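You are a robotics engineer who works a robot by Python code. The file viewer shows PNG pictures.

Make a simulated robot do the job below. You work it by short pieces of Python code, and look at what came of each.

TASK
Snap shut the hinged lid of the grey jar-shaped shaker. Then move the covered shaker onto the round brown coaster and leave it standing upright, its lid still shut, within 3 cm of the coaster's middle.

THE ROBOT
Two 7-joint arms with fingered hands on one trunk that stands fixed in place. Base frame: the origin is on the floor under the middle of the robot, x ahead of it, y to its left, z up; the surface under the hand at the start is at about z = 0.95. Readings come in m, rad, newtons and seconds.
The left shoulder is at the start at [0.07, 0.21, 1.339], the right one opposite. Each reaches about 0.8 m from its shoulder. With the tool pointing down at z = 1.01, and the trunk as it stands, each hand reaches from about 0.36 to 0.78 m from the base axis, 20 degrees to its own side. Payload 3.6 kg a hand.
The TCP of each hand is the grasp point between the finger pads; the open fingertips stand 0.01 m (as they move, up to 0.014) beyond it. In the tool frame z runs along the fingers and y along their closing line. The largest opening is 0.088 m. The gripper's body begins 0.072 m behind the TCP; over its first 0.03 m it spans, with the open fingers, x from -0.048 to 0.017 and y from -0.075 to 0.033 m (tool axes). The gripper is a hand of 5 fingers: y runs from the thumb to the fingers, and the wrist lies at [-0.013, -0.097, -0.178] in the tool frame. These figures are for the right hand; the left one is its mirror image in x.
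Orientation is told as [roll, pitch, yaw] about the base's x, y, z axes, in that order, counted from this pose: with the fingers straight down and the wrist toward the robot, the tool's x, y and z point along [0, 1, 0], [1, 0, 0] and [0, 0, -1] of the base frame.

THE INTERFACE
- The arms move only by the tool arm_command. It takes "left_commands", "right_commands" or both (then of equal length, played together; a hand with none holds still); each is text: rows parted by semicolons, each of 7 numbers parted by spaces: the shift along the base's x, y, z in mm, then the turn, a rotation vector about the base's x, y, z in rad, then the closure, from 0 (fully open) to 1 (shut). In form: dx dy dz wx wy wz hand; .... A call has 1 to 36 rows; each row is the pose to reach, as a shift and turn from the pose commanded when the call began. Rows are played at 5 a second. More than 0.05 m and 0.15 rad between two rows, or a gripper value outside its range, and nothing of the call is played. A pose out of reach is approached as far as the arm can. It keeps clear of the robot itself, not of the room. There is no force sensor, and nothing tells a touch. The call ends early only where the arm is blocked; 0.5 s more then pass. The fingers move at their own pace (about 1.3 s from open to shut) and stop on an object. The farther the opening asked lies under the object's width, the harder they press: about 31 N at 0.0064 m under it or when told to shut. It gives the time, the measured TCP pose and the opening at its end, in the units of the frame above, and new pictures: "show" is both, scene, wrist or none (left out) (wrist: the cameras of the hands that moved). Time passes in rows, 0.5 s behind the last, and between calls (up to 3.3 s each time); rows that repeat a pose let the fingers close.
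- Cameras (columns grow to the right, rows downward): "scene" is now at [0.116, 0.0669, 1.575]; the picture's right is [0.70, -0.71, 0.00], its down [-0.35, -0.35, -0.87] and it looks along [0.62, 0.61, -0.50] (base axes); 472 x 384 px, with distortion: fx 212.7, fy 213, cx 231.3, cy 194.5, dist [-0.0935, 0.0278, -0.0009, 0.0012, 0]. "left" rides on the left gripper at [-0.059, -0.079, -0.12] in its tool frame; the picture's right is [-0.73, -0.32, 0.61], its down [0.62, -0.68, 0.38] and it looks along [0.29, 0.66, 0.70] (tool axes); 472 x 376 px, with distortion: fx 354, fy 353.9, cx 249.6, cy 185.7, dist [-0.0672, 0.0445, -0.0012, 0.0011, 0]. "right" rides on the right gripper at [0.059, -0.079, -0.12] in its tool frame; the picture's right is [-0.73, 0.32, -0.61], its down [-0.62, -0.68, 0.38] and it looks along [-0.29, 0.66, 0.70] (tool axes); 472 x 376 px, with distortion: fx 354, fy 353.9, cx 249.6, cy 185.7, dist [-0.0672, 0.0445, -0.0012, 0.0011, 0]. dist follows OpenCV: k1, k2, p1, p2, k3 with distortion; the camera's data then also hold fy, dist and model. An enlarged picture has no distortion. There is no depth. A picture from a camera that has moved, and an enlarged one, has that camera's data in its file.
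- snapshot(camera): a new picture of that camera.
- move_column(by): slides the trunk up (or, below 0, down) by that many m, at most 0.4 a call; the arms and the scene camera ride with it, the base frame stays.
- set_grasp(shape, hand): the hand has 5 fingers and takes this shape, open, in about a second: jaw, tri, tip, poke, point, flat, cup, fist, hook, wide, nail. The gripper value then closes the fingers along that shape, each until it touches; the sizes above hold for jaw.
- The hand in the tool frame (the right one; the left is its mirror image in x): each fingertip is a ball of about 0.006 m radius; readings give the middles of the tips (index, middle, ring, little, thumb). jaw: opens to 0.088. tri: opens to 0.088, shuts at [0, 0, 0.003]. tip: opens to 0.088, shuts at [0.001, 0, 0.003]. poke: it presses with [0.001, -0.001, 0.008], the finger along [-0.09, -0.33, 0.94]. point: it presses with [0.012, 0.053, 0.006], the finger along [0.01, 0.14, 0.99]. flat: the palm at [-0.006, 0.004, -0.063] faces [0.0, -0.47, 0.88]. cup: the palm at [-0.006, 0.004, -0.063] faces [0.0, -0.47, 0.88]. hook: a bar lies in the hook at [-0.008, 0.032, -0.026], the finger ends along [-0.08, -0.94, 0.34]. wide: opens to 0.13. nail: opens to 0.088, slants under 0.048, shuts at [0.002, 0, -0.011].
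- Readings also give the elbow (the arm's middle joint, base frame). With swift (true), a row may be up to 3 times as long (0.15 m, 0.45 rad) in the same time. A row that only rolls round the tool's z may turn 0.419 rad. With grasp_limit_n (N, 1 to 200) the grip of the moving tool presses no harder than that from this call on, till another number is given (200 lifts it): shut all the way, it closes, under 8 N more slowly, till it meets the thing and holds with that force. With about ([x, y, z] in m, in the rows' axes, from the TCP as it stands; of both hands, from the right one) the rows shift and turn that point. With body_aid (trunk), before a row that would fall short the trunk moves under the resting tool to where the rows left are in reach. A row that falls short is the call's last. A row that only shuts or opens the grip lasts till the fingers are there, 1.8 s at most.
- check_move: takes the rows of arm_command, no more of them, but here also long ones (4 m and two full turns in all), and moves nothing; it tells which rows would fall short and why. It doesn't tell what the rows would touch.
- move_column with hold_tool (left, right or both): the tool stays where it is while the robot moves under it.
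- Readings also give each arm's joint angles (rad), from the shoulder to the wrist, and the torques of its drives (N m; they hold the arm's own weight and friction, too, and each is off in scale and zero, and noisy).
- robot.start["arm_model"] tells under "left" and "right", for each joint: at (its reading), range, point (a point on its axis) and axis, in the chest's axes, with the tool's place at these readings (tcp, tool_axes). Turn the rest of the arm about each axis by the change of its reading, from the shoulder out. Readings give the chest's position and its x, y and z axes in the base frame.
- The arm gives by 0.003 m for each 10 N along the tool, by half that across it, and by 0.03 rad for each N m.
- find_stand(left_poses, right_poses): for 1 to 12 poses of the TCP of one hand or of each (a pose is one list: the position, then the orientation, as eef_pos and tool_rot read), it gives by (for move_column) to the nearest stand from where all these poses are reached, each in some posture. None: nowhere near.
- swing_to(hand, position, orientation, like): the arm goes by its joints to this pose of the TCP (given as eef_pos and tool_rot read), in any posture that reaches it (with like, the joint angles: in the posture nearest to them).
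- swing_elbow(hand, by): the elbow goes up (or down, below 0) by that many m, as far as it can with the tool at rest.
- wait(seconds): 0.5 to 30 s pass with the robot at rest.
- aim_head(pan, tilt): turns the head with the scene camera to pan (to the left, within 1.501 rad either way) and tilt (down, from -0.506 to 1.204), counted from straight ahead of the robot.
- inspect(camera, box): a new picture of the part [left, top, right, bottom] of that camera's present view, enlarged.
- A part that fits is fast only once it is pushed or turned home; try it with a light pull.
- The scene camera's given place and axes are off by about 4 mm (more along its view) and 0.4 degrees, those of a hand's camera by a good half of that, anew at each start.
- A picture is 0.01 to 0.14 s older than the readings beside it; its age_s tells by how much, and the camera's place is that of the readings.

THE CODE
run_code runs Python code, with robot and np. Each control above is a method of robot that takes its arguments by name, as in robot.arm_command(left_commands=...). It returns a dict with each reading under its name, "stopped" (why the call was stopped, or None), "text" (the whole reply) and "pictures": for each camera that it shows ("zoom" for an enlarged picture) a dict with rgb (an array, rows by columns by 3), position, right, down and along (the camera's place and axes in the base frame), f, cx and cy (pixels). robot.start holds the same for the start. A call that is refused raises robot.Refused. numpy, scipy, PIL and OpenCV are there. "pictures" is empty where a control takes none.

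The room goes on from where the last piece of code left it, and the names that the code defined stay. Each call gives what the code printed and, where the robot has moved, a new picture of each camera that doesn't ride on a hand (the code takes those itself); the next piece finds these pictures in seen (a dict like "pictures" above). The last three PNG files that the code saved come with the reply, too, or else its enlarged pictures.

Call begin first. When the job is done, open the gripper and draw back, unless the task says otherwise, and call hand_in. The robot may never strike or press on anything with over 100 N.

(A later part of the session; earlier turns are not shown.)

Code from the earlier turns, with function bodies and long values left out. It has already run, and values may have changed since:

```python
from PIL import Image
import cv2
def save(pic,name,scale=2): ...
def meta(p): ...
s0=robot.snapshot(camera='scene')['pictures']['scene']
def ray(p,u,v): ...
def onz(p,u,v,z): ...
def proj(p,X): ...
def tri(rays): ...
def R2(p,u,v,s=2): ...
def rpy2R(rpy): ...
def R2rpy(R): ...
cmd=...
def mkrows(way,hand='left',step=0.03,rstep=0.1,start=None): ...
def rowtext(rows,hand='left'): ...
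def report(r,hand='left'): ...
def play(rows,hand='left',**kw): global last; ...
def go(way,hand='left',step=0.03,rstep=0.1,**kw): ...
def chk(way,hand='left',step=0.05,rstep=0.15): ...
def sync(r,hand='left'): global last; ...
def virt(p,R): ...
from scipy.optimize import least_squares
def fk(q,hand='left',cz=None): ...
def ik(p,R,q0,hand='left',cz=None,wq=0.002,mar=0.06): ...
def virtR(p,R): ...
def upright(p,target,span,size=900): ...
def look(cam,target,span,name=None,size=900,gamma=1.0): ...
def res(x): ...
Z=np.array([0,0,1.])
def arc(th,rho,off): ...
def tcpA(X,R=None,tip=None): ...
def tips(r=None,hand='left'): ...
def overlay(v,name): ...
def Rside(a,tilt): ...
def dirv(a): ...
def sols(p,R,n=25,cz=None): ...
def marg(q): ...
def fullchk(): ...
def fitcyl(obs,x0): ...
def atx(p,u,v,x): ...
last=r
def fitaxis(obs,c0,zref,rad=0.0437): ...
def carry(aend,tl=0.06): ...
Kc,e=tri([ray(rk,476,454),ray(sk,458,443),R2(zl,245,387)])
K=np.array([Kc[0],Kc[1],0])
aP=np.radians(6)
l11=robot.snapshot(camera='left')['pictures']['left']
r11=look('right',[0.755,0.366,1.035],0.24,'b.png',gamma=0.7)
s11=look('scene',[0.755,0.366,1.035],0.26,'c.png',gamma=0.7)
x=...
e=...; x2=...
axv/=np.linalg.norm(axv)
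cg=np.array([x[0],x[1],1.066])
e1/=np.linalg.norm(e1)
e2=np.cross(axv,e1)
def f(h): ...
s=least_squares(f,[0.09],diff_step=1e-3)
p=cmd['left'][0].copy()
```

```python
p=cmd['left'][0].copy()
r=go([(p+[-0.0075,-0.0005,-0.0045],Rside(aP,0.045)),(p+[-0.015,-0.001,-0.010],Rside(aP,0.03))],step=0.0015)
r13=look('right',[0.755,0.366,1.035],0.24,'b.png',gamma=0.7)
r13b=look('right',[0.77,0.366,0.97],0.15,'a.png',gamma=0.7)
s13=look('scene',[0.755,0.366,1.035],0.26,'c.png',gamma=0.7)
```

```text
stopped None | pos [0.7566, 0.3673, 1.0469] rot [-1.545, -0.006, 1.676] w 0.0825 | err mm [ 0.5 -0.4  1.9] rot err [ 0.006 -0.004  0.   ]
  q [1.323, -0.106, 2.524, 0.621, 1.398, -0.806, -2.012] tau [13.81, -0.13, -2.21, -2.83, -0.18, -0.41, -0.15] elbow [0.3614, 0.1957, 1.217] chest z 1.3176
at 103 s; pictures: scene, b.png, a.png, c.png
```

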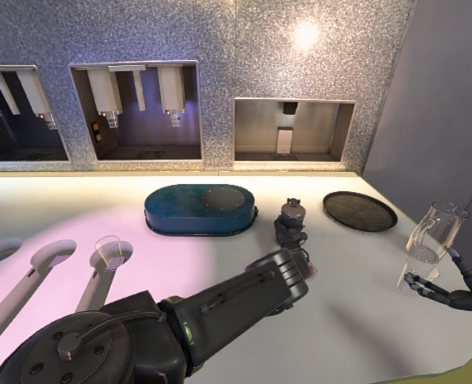

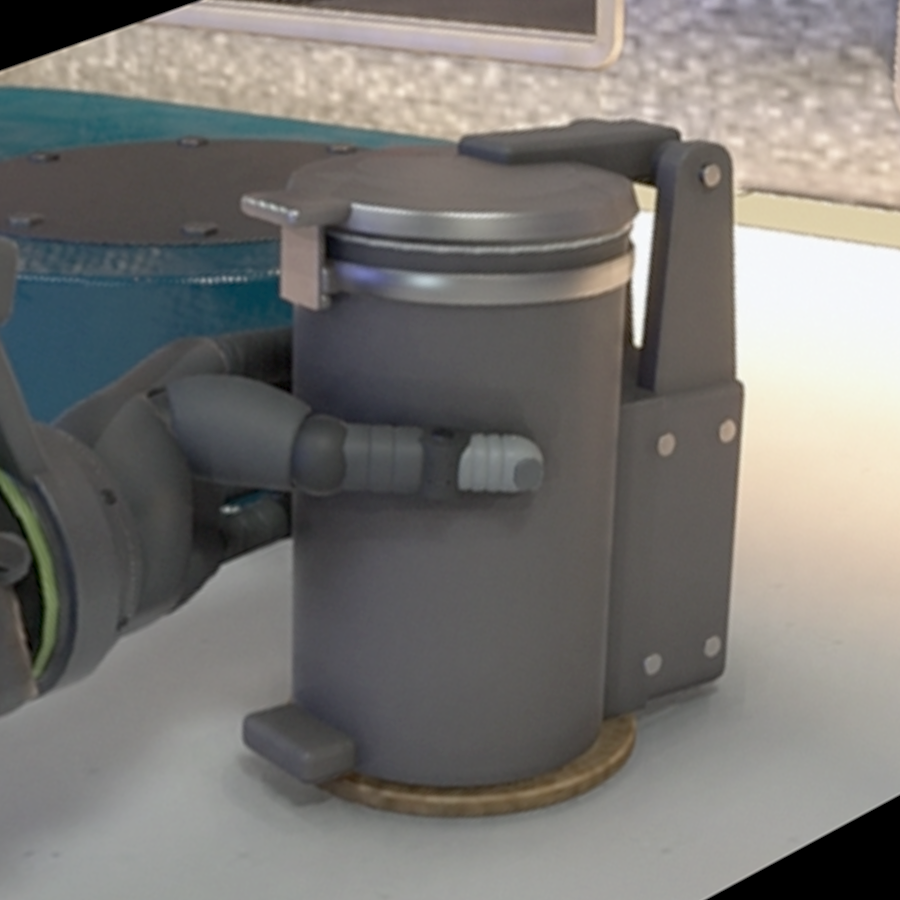

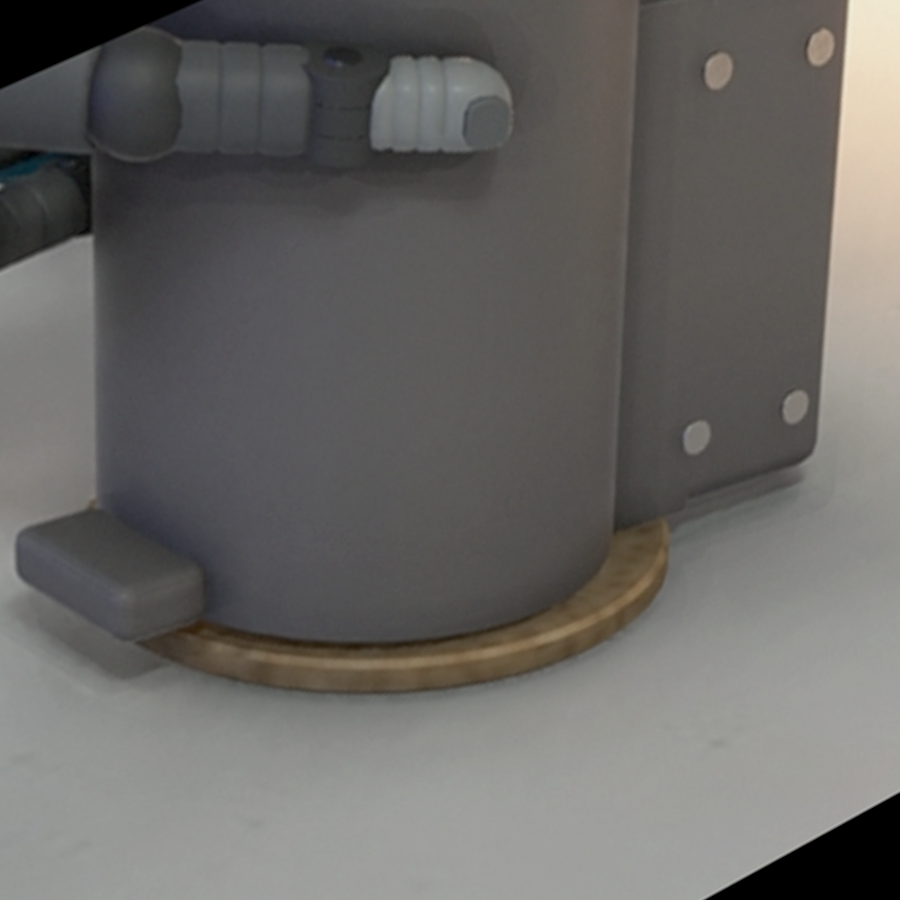

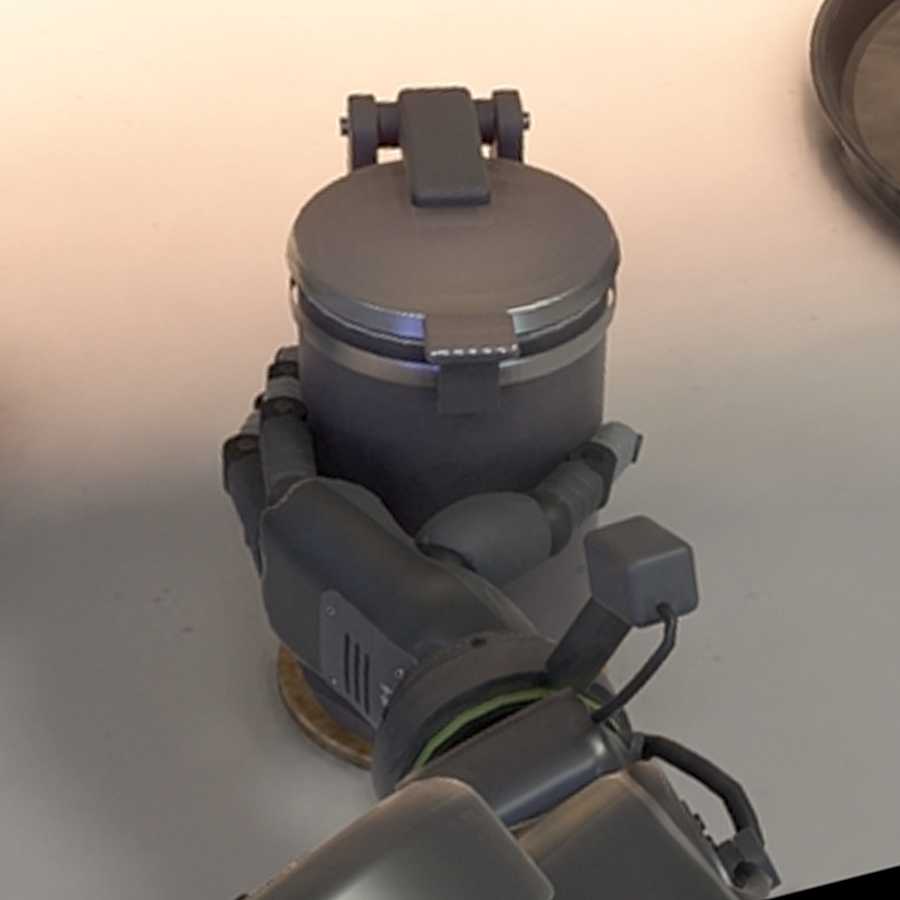

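```python
p=cmd['left'][0].copy()
r=go([(p+[-0.0015,0,-0.001],None),(None,None),(None,None)],step=0.001)
r=go([(None,None,1.0)]*4,grasp_limit_n=6)
r=go([(None,None,g) for g in (0.3,0.25,0.2,0.15,0.1,0.05,0.0,0.0)])
print(r['left_fingertips'])
r14=look('right',[0.755,0.366,1.035],0.24,'b.png',gamma=0.7)
s14=look('scene',[0.755,0.366,1.035],0.26,'c.png',gamma=0.7)
```

```text
stopped None | pos [0.7542, 0.3672, 1.0462] rot [-1.545, -0.006, 1.676] w 0.0825 | err mm [-0.4 -0.5  2.2] rot err [ 0.006 -0.004  0.   ]
  q [1.323, -0.108, 2.52, 0.632, 1.395, -0.808, -2.0] tau [14.27, 0.2, -2.08, -2.35, -0.08, -0.14, -0.14] elbow [0.3615, 0.1939, 1.2165] chest z 1.3176
stopped None | pos [0.7558, 0.3678, 1.045] rot [-1.542, -0.004, 1.679] w 0.082 | err mm [1.2 0.1 1. ] rot err [ 0.004 -0.001  0.003]
  q [1.33, -0.113, 2.522, 0.646, 1.393, -0.805, -1.998] tau [16.63, 0.0, -3.06, -3.57, -0.34, -0.94, -0.01] elbow [0.3601, 0.1931, 1.2227] chest z 1.3173
stopped None | pos [0.7556, 0.3675, 1.0447] rot [-1.542, -0.004, 1.679] w 0.1292 | err mm [ 1.  -0.2  0.7] rot err [ 0.004 -0.001  0.003]
  q [1.326, -0.112, 2.522, 0.639, 1.395, -0.805, -2.0] tau [15.21, 0.29, -2.6, -3.39, -0.23, -0.66, -0.1] elbow [0.3632, 0.1969, 1.2211] chest z 1.3173
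[[-0.0052, 0.071, -0.0117], [0.0094, 0.0712, -0.0107], [0.0237, 0.0716, -0.0134], [0.0386, 0.066, -0.0319], [-0.0002, -0.0713, -0.0132]]
at 110 s; pictures: scene, b.png, c.png
```

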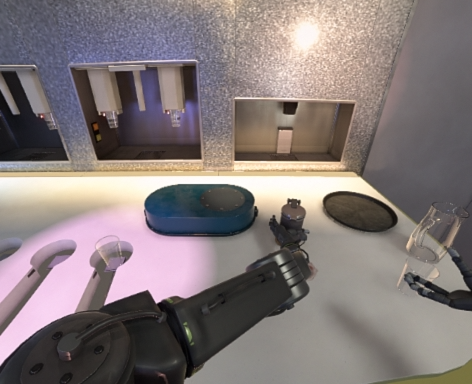

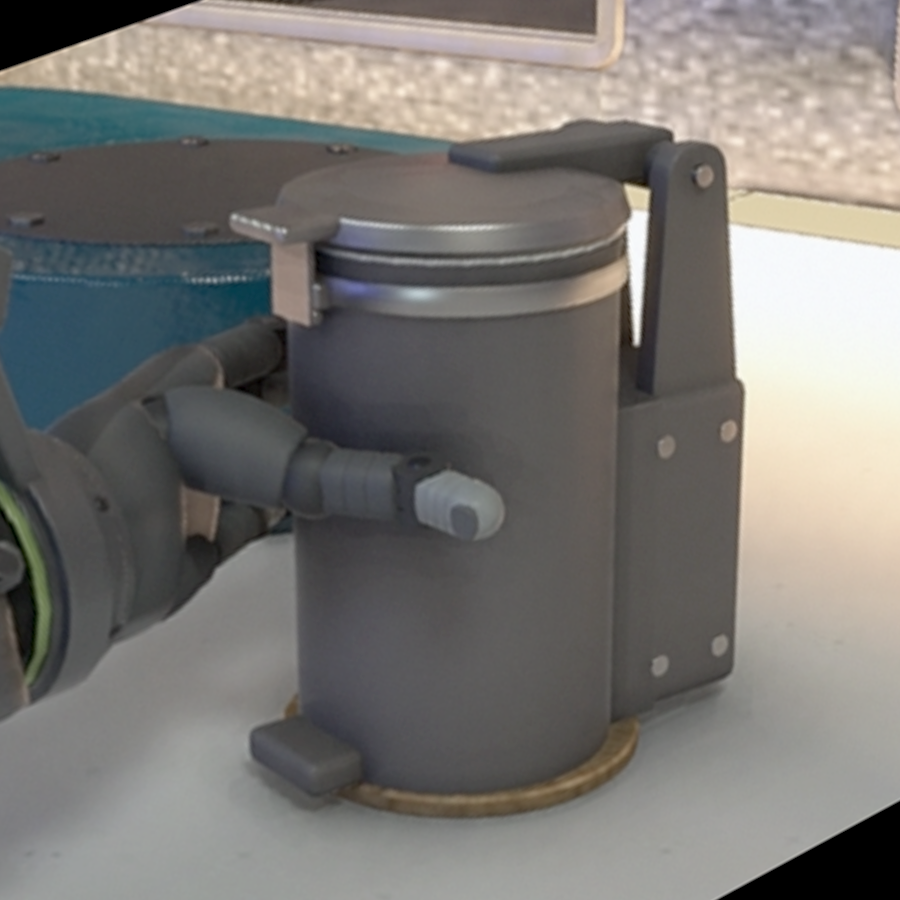

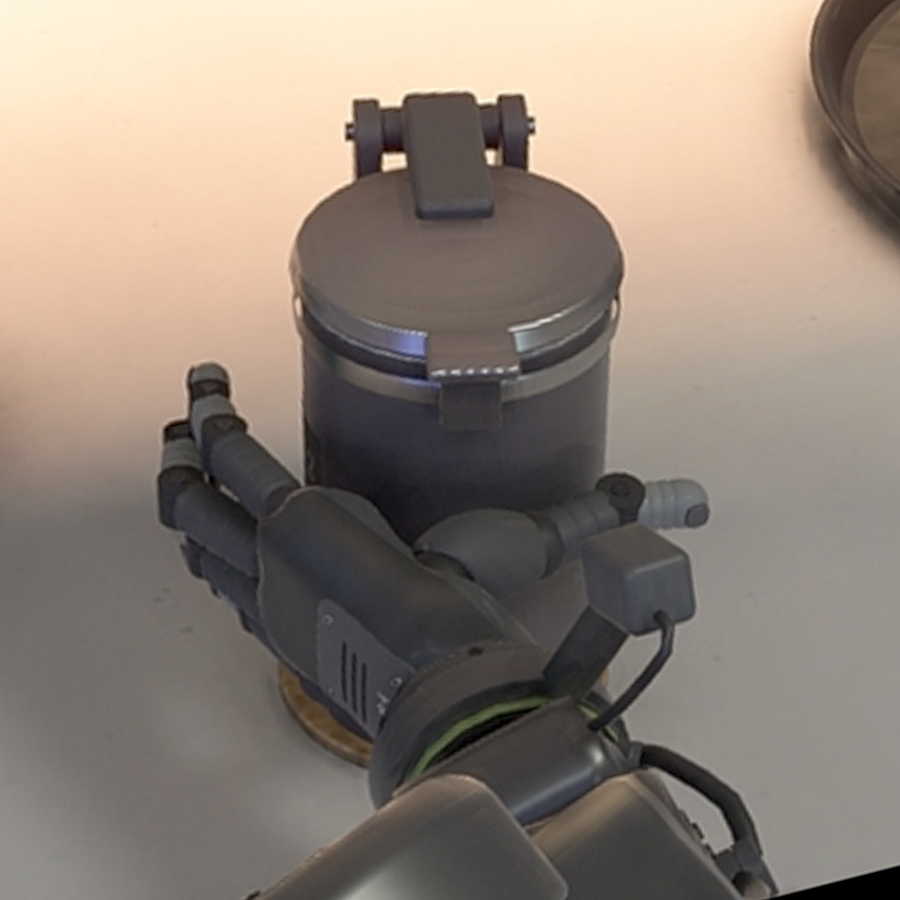

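```python
p,Rp,_=cmd['left']
W=[(p-0.03*dirv(aP)+0.004*Z,Rp),(p-0.085*dirv(aP)+0.02*Z,Rp)]
W2=[(p-0.10*dirv(aP)+0.08*Z,Rside(aP,0.1)),(np.array([0.62,0.40,1.25]),Rside(np.radians(10),0.14)),(np.array([0.46,0.62,1.28]),Rside(np.radians(25),0.14))]
c=chk(W+W2)
if 'every row' in c['text']:
    go(W,step=0.008)
    if not last['stopped']: go(W2,step=0.025,rstep=0.06)
    r15=look('right',[0.755,0.366,1.035],0.24,'b.png',gamma=0.7)
    s15=look('scene',[0.755,0.366,1.02],0.26,'c.png',gamma=0.7)
```

```text
left hand would fall short: row 6, 7, 8, 9 (row 6: the arm would meet the robot's body; short by 0.047 m and 0.035 rad; another posture of the arm reaches the last pose; with body_aid the robot looks for a place from which the rows are in reach)
left fingertips at the last pose, as now bent (base frame): [[0.42, 0.68, 1.286], [0.419, 0.679, 1.272], [0.415, 0.677, 1.258], [0.399, 0.664, 1.246], [0.479, 0.55, 1.282]]
at 110 s; pictures: scene
```

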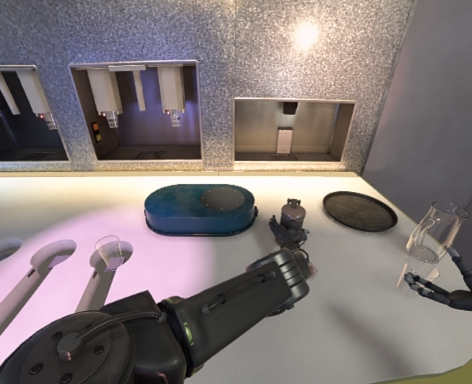

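```python
c=chk(W,step=0.008)
if 'every row' in c['text']:
    go(W,step=0.008)
    r15=look('right',[0.72,0.366,1.035],0.34,'b.png',gamma=0.7)
p2=cmd['left'][0]
W2=[(p2+np.array([-0.01,0.0,0.09]),Rside(np.radians(2),0.05)),(np.array([0.63,0.47,1.18]),Rside(np.radians(8),0.05)),(np.array([0.52,0.66,1.22]),Rside(np.radians(22),0.05)),(np.array([0.42,0.74,1.26]),Rside(np.radians(32),0.05))]
chk(W2);
```

```text
every row is in reach
left fingertips at the last pose, as now bent (base frame): [[0.651, 0.428, 1.069], [0.652, 0.428, 1.055], [0.648, 0.428, 1.04], [0.631, 0.421, 1.026], [0.665, 0.287, 1.064]]
stopped None | pos [0.6707, 0.3584, 1.0629] rot [-1.54, -0.003, 1.677] w 0.1292 | err mm [ 0.7 -0.4 -1.1] rot err [0.003 0.001 0.001]
  q [1.567, -0.326, 2.557, 1.358, 1.117, -0.941, -1.503] tau [13.64, 0.59, -4.09, -2.06, 0.07, -0.77, -0.11] elbow [0.3659, 0.1279, 1.2887] chest z 1.3157
every row is in reach
left fingertips at the last pose, as now bent (base frame): [[0.373, 0.794, 1.265], [0.373, 0.794, 1.251], [0.37, 0.792, 1.237], [0.356, 0.778, 1.222], [0.447, 0.673, 1.261]]
at 113 s; pictures: scene, b.png
```

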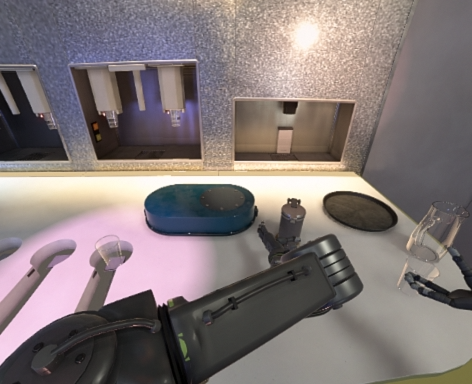

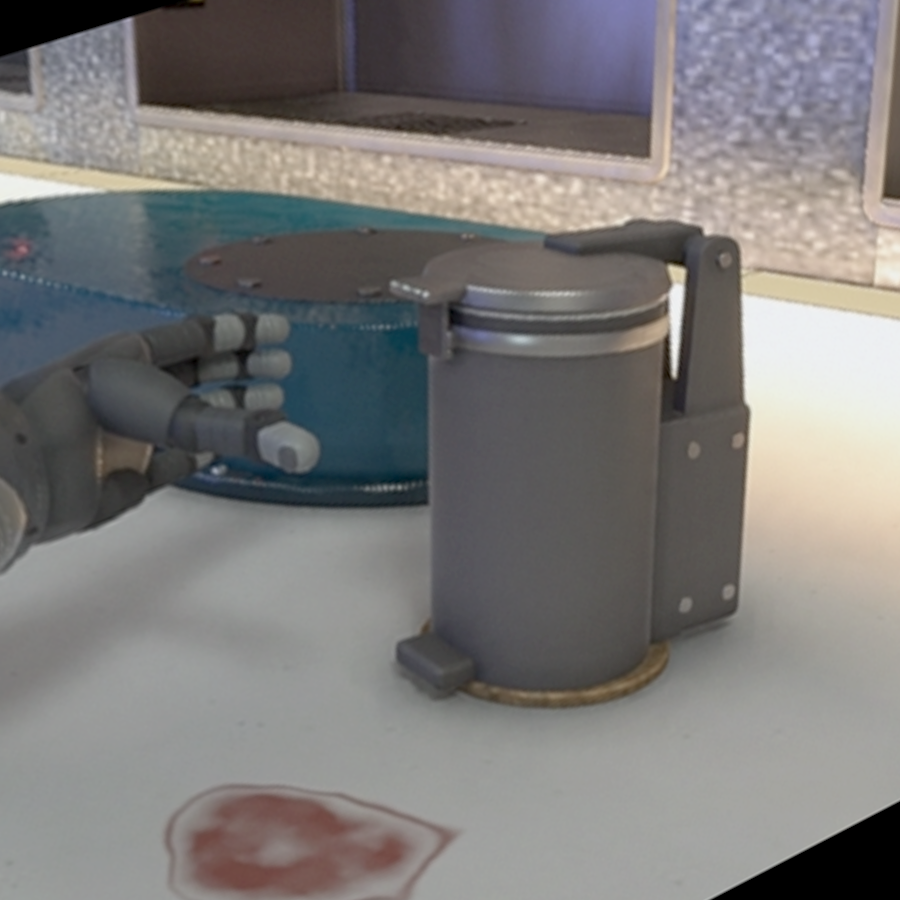

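```python
go(W2,step=0.02,rstep=0.06)
robot.wait(seconds=2)
r16=look('right',[0.755,0.366,1.035],0.24,'b.png',gamma=0.7)
s16=look('scene',[0.755,0.366,1.02],0.26,'c.png',gamma=0.7)
r17=look('right',[0.725,0.345,1.09],0.09,'a.png',gamma=0.7)
```

```text
stopped None | pos [0.4196, 0.742, 1.2599] rot [-1.523, -0.001, 2.127] w 0.1292 | err mm [-0.4  2.  -0.1] rot err [ 0.002 -0.001 -0.002]
  q [2.103, 0.356, 2.152, 1.717, 0.337, -0.84, -1.117] tau [10.1, -5.28, -4.57, -2.79, 0.26, -0.65, -0.09] elbow [0.3186, 0.3422, 1.445] chest z 1.3167
at 122 s; pictures: scene, b.png, c.png, a.png
```

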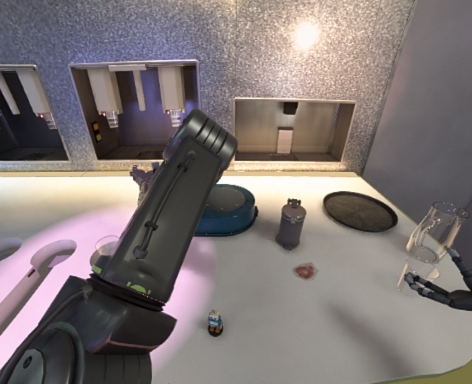

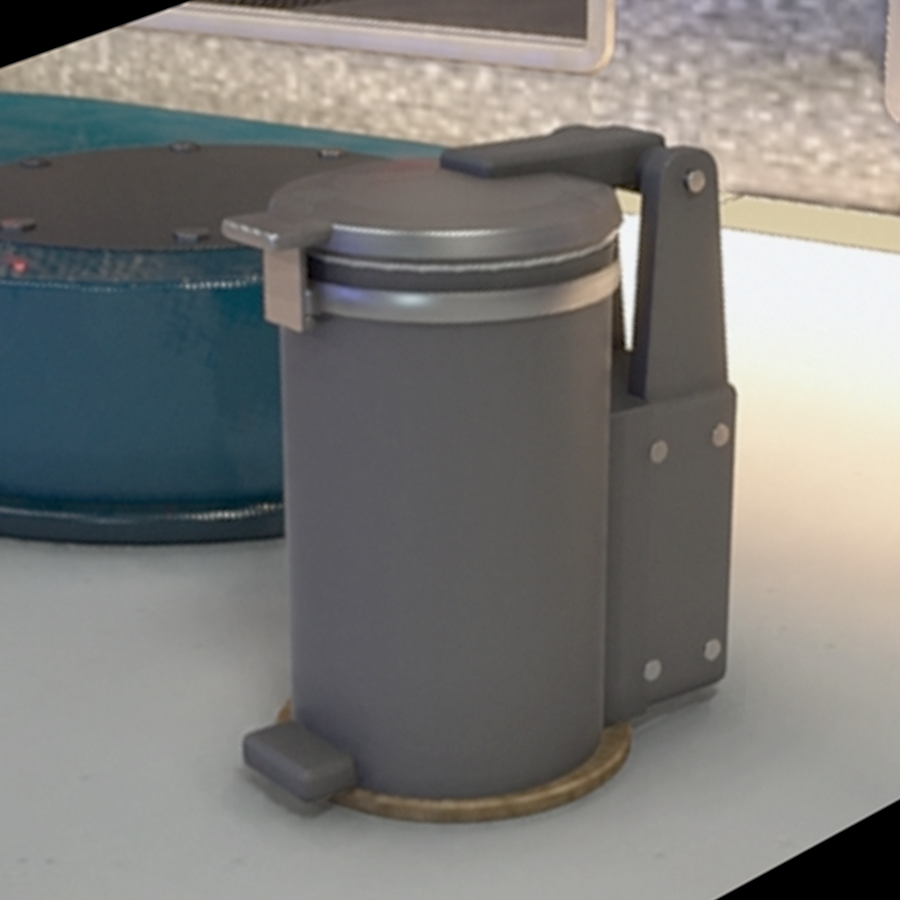

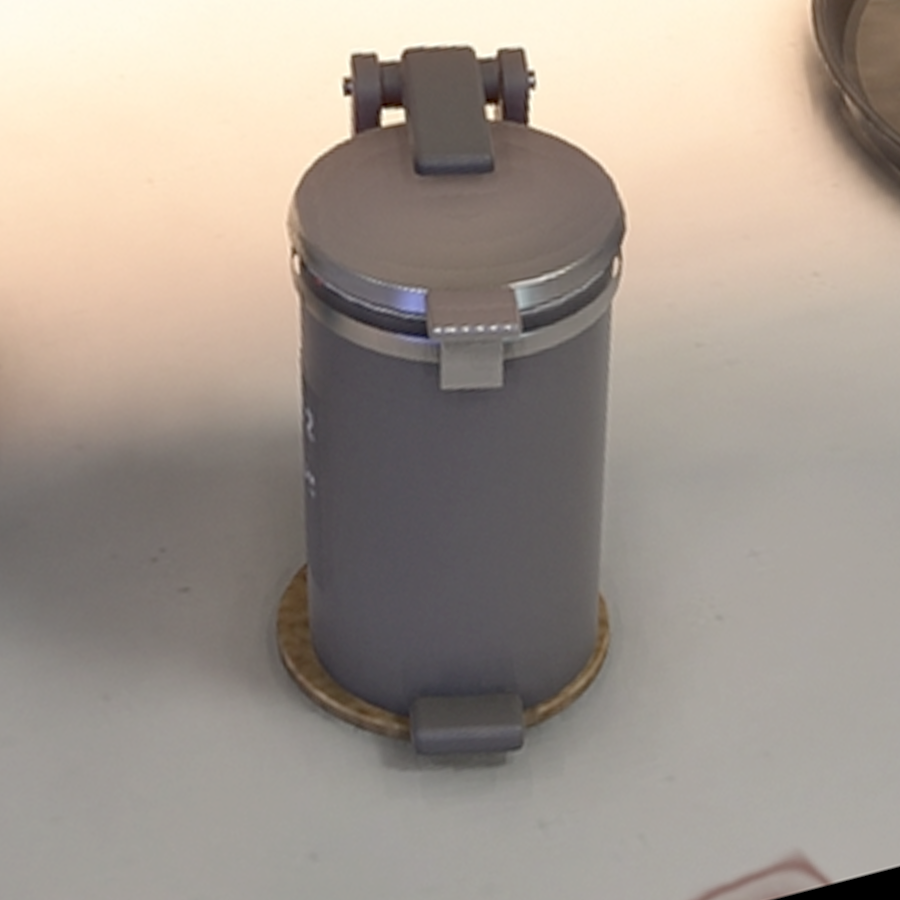

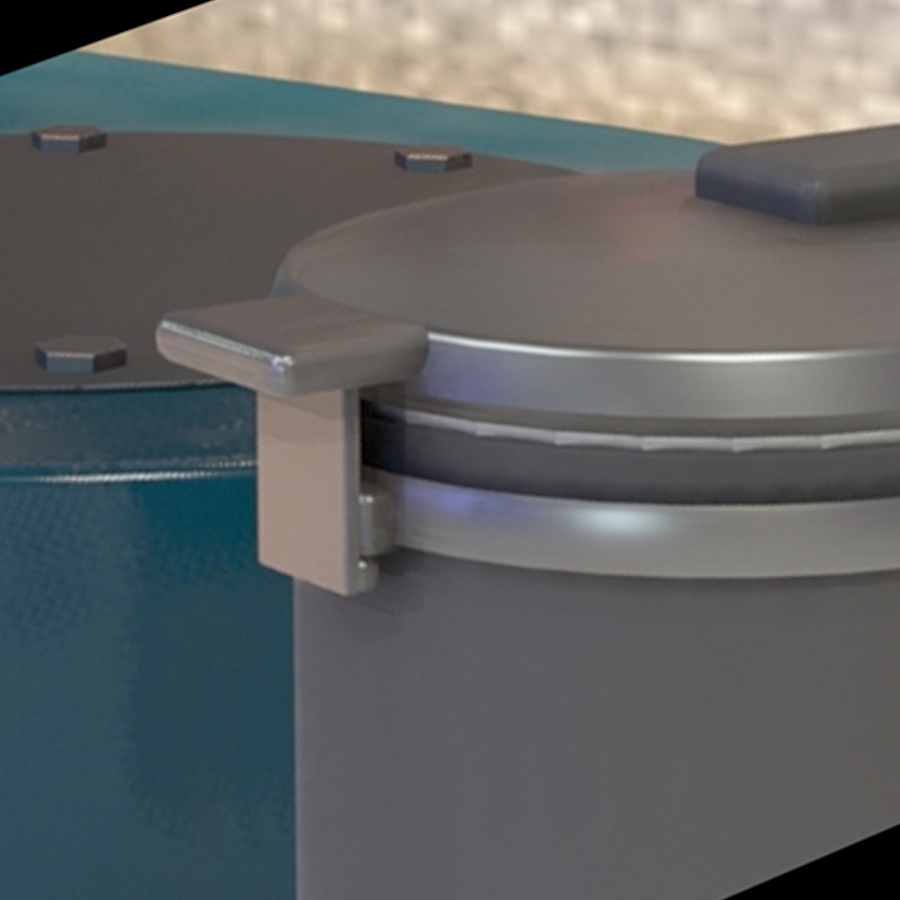

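```python
x,e=fitaxis([(r16,281,350,1),(r16,292,700,1),(r16,613,330,1),(r16,603,720,1),(s16,302,340,1),(s16,311,630,1),(s16,609,340,1),(s16,598,630,1)],[0.755,0.366],0.955)
kx,e2=fitcyl([(r16,273,740),(r16,630,748),(s16,278,632),(s16,609,632)],[0.755,0.366,0.05])
print('base',x[:2],'tilt deg',np.degrees(np.hypot(x[2],x[3])),'coaster',kx,'offset mm',1000*np.linalg.norm(x[:2]-kx[:2]))
s1=robot.snapshot(camera='scene')['pictures']['scene']
im=s1['rgb'].copy()
im=np.array(Image.fromarray(im).resize((im.shape[1]*3,im.shape[0]*3),Image.LANCZOS))
for (u,v) in [(650,1000),(1220,870),(1265,770),(1075,650),(350,800),(600,716),(912,826)]:
    q=proj(s1,onz(s0,u/3-.33,v/3-.33,0.95))[0]*3+1;cv2.circle(im,(int(q[0]),int(q[1])),4,(0,255,0),-1)
Image.fromarray(im).save('a.png')
```

```text
base [0.7543 0.3641] tilt deg 0.2205410671172324 coaster [0.7559 0.3684 0.05  ] offset mm 4.599481730575877
at 122 s; pictures: a.png
```

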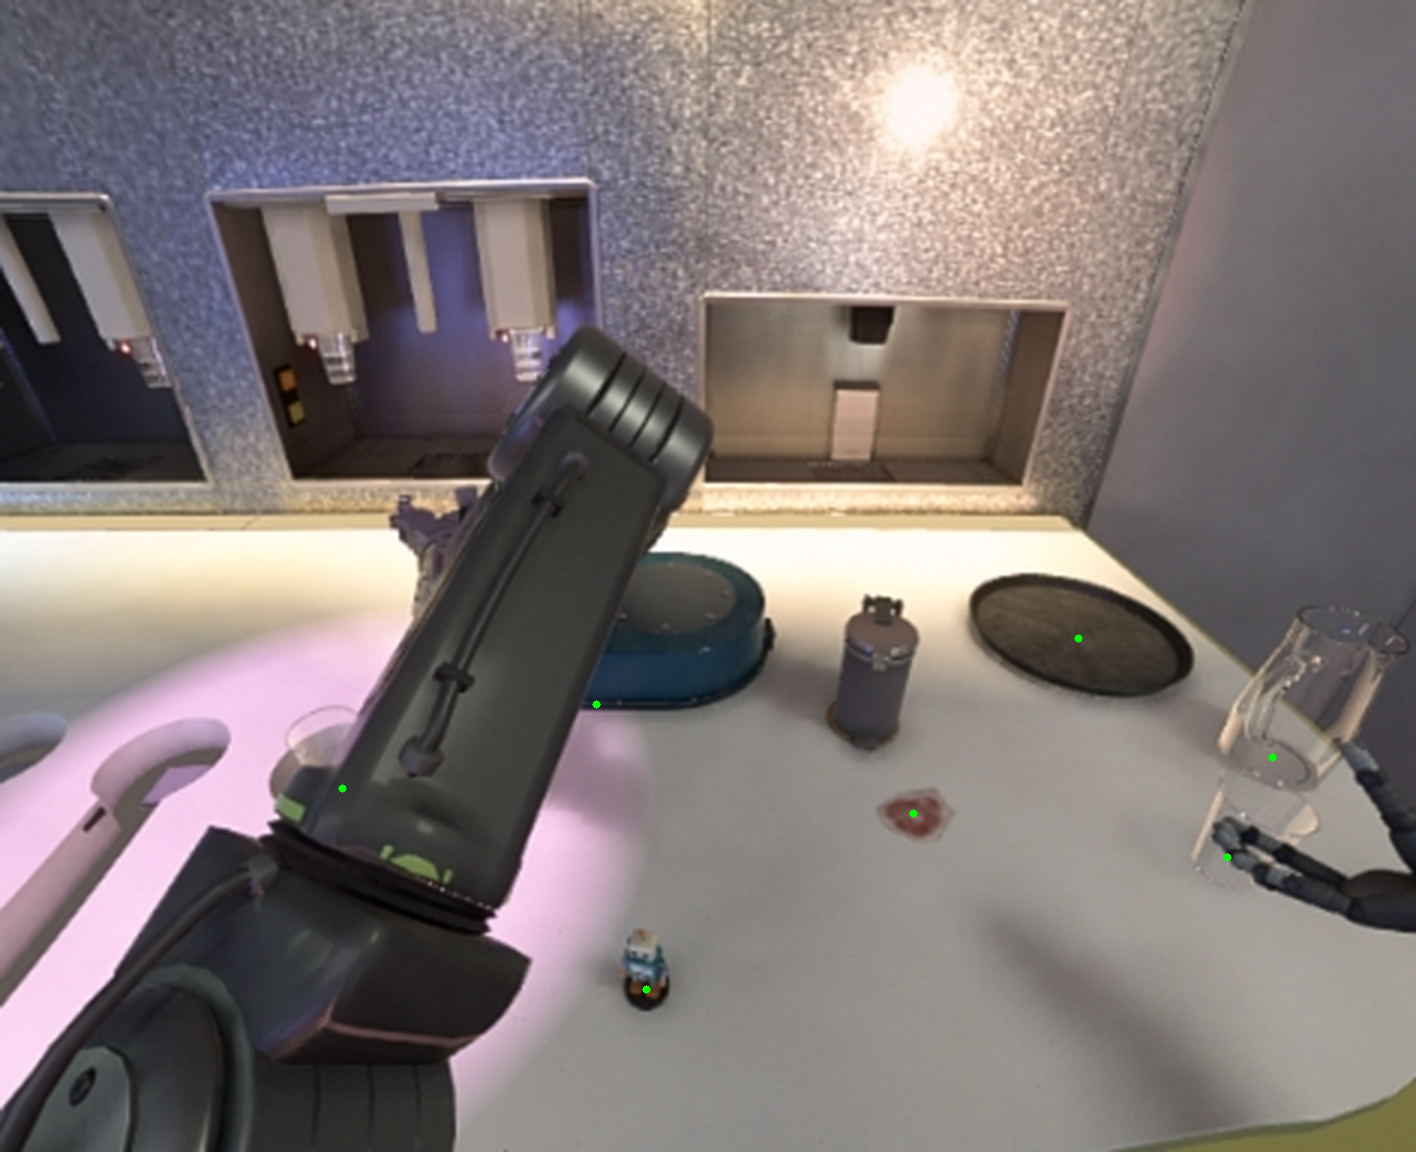

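Request:
hand_in()

```text
Handed in.
```

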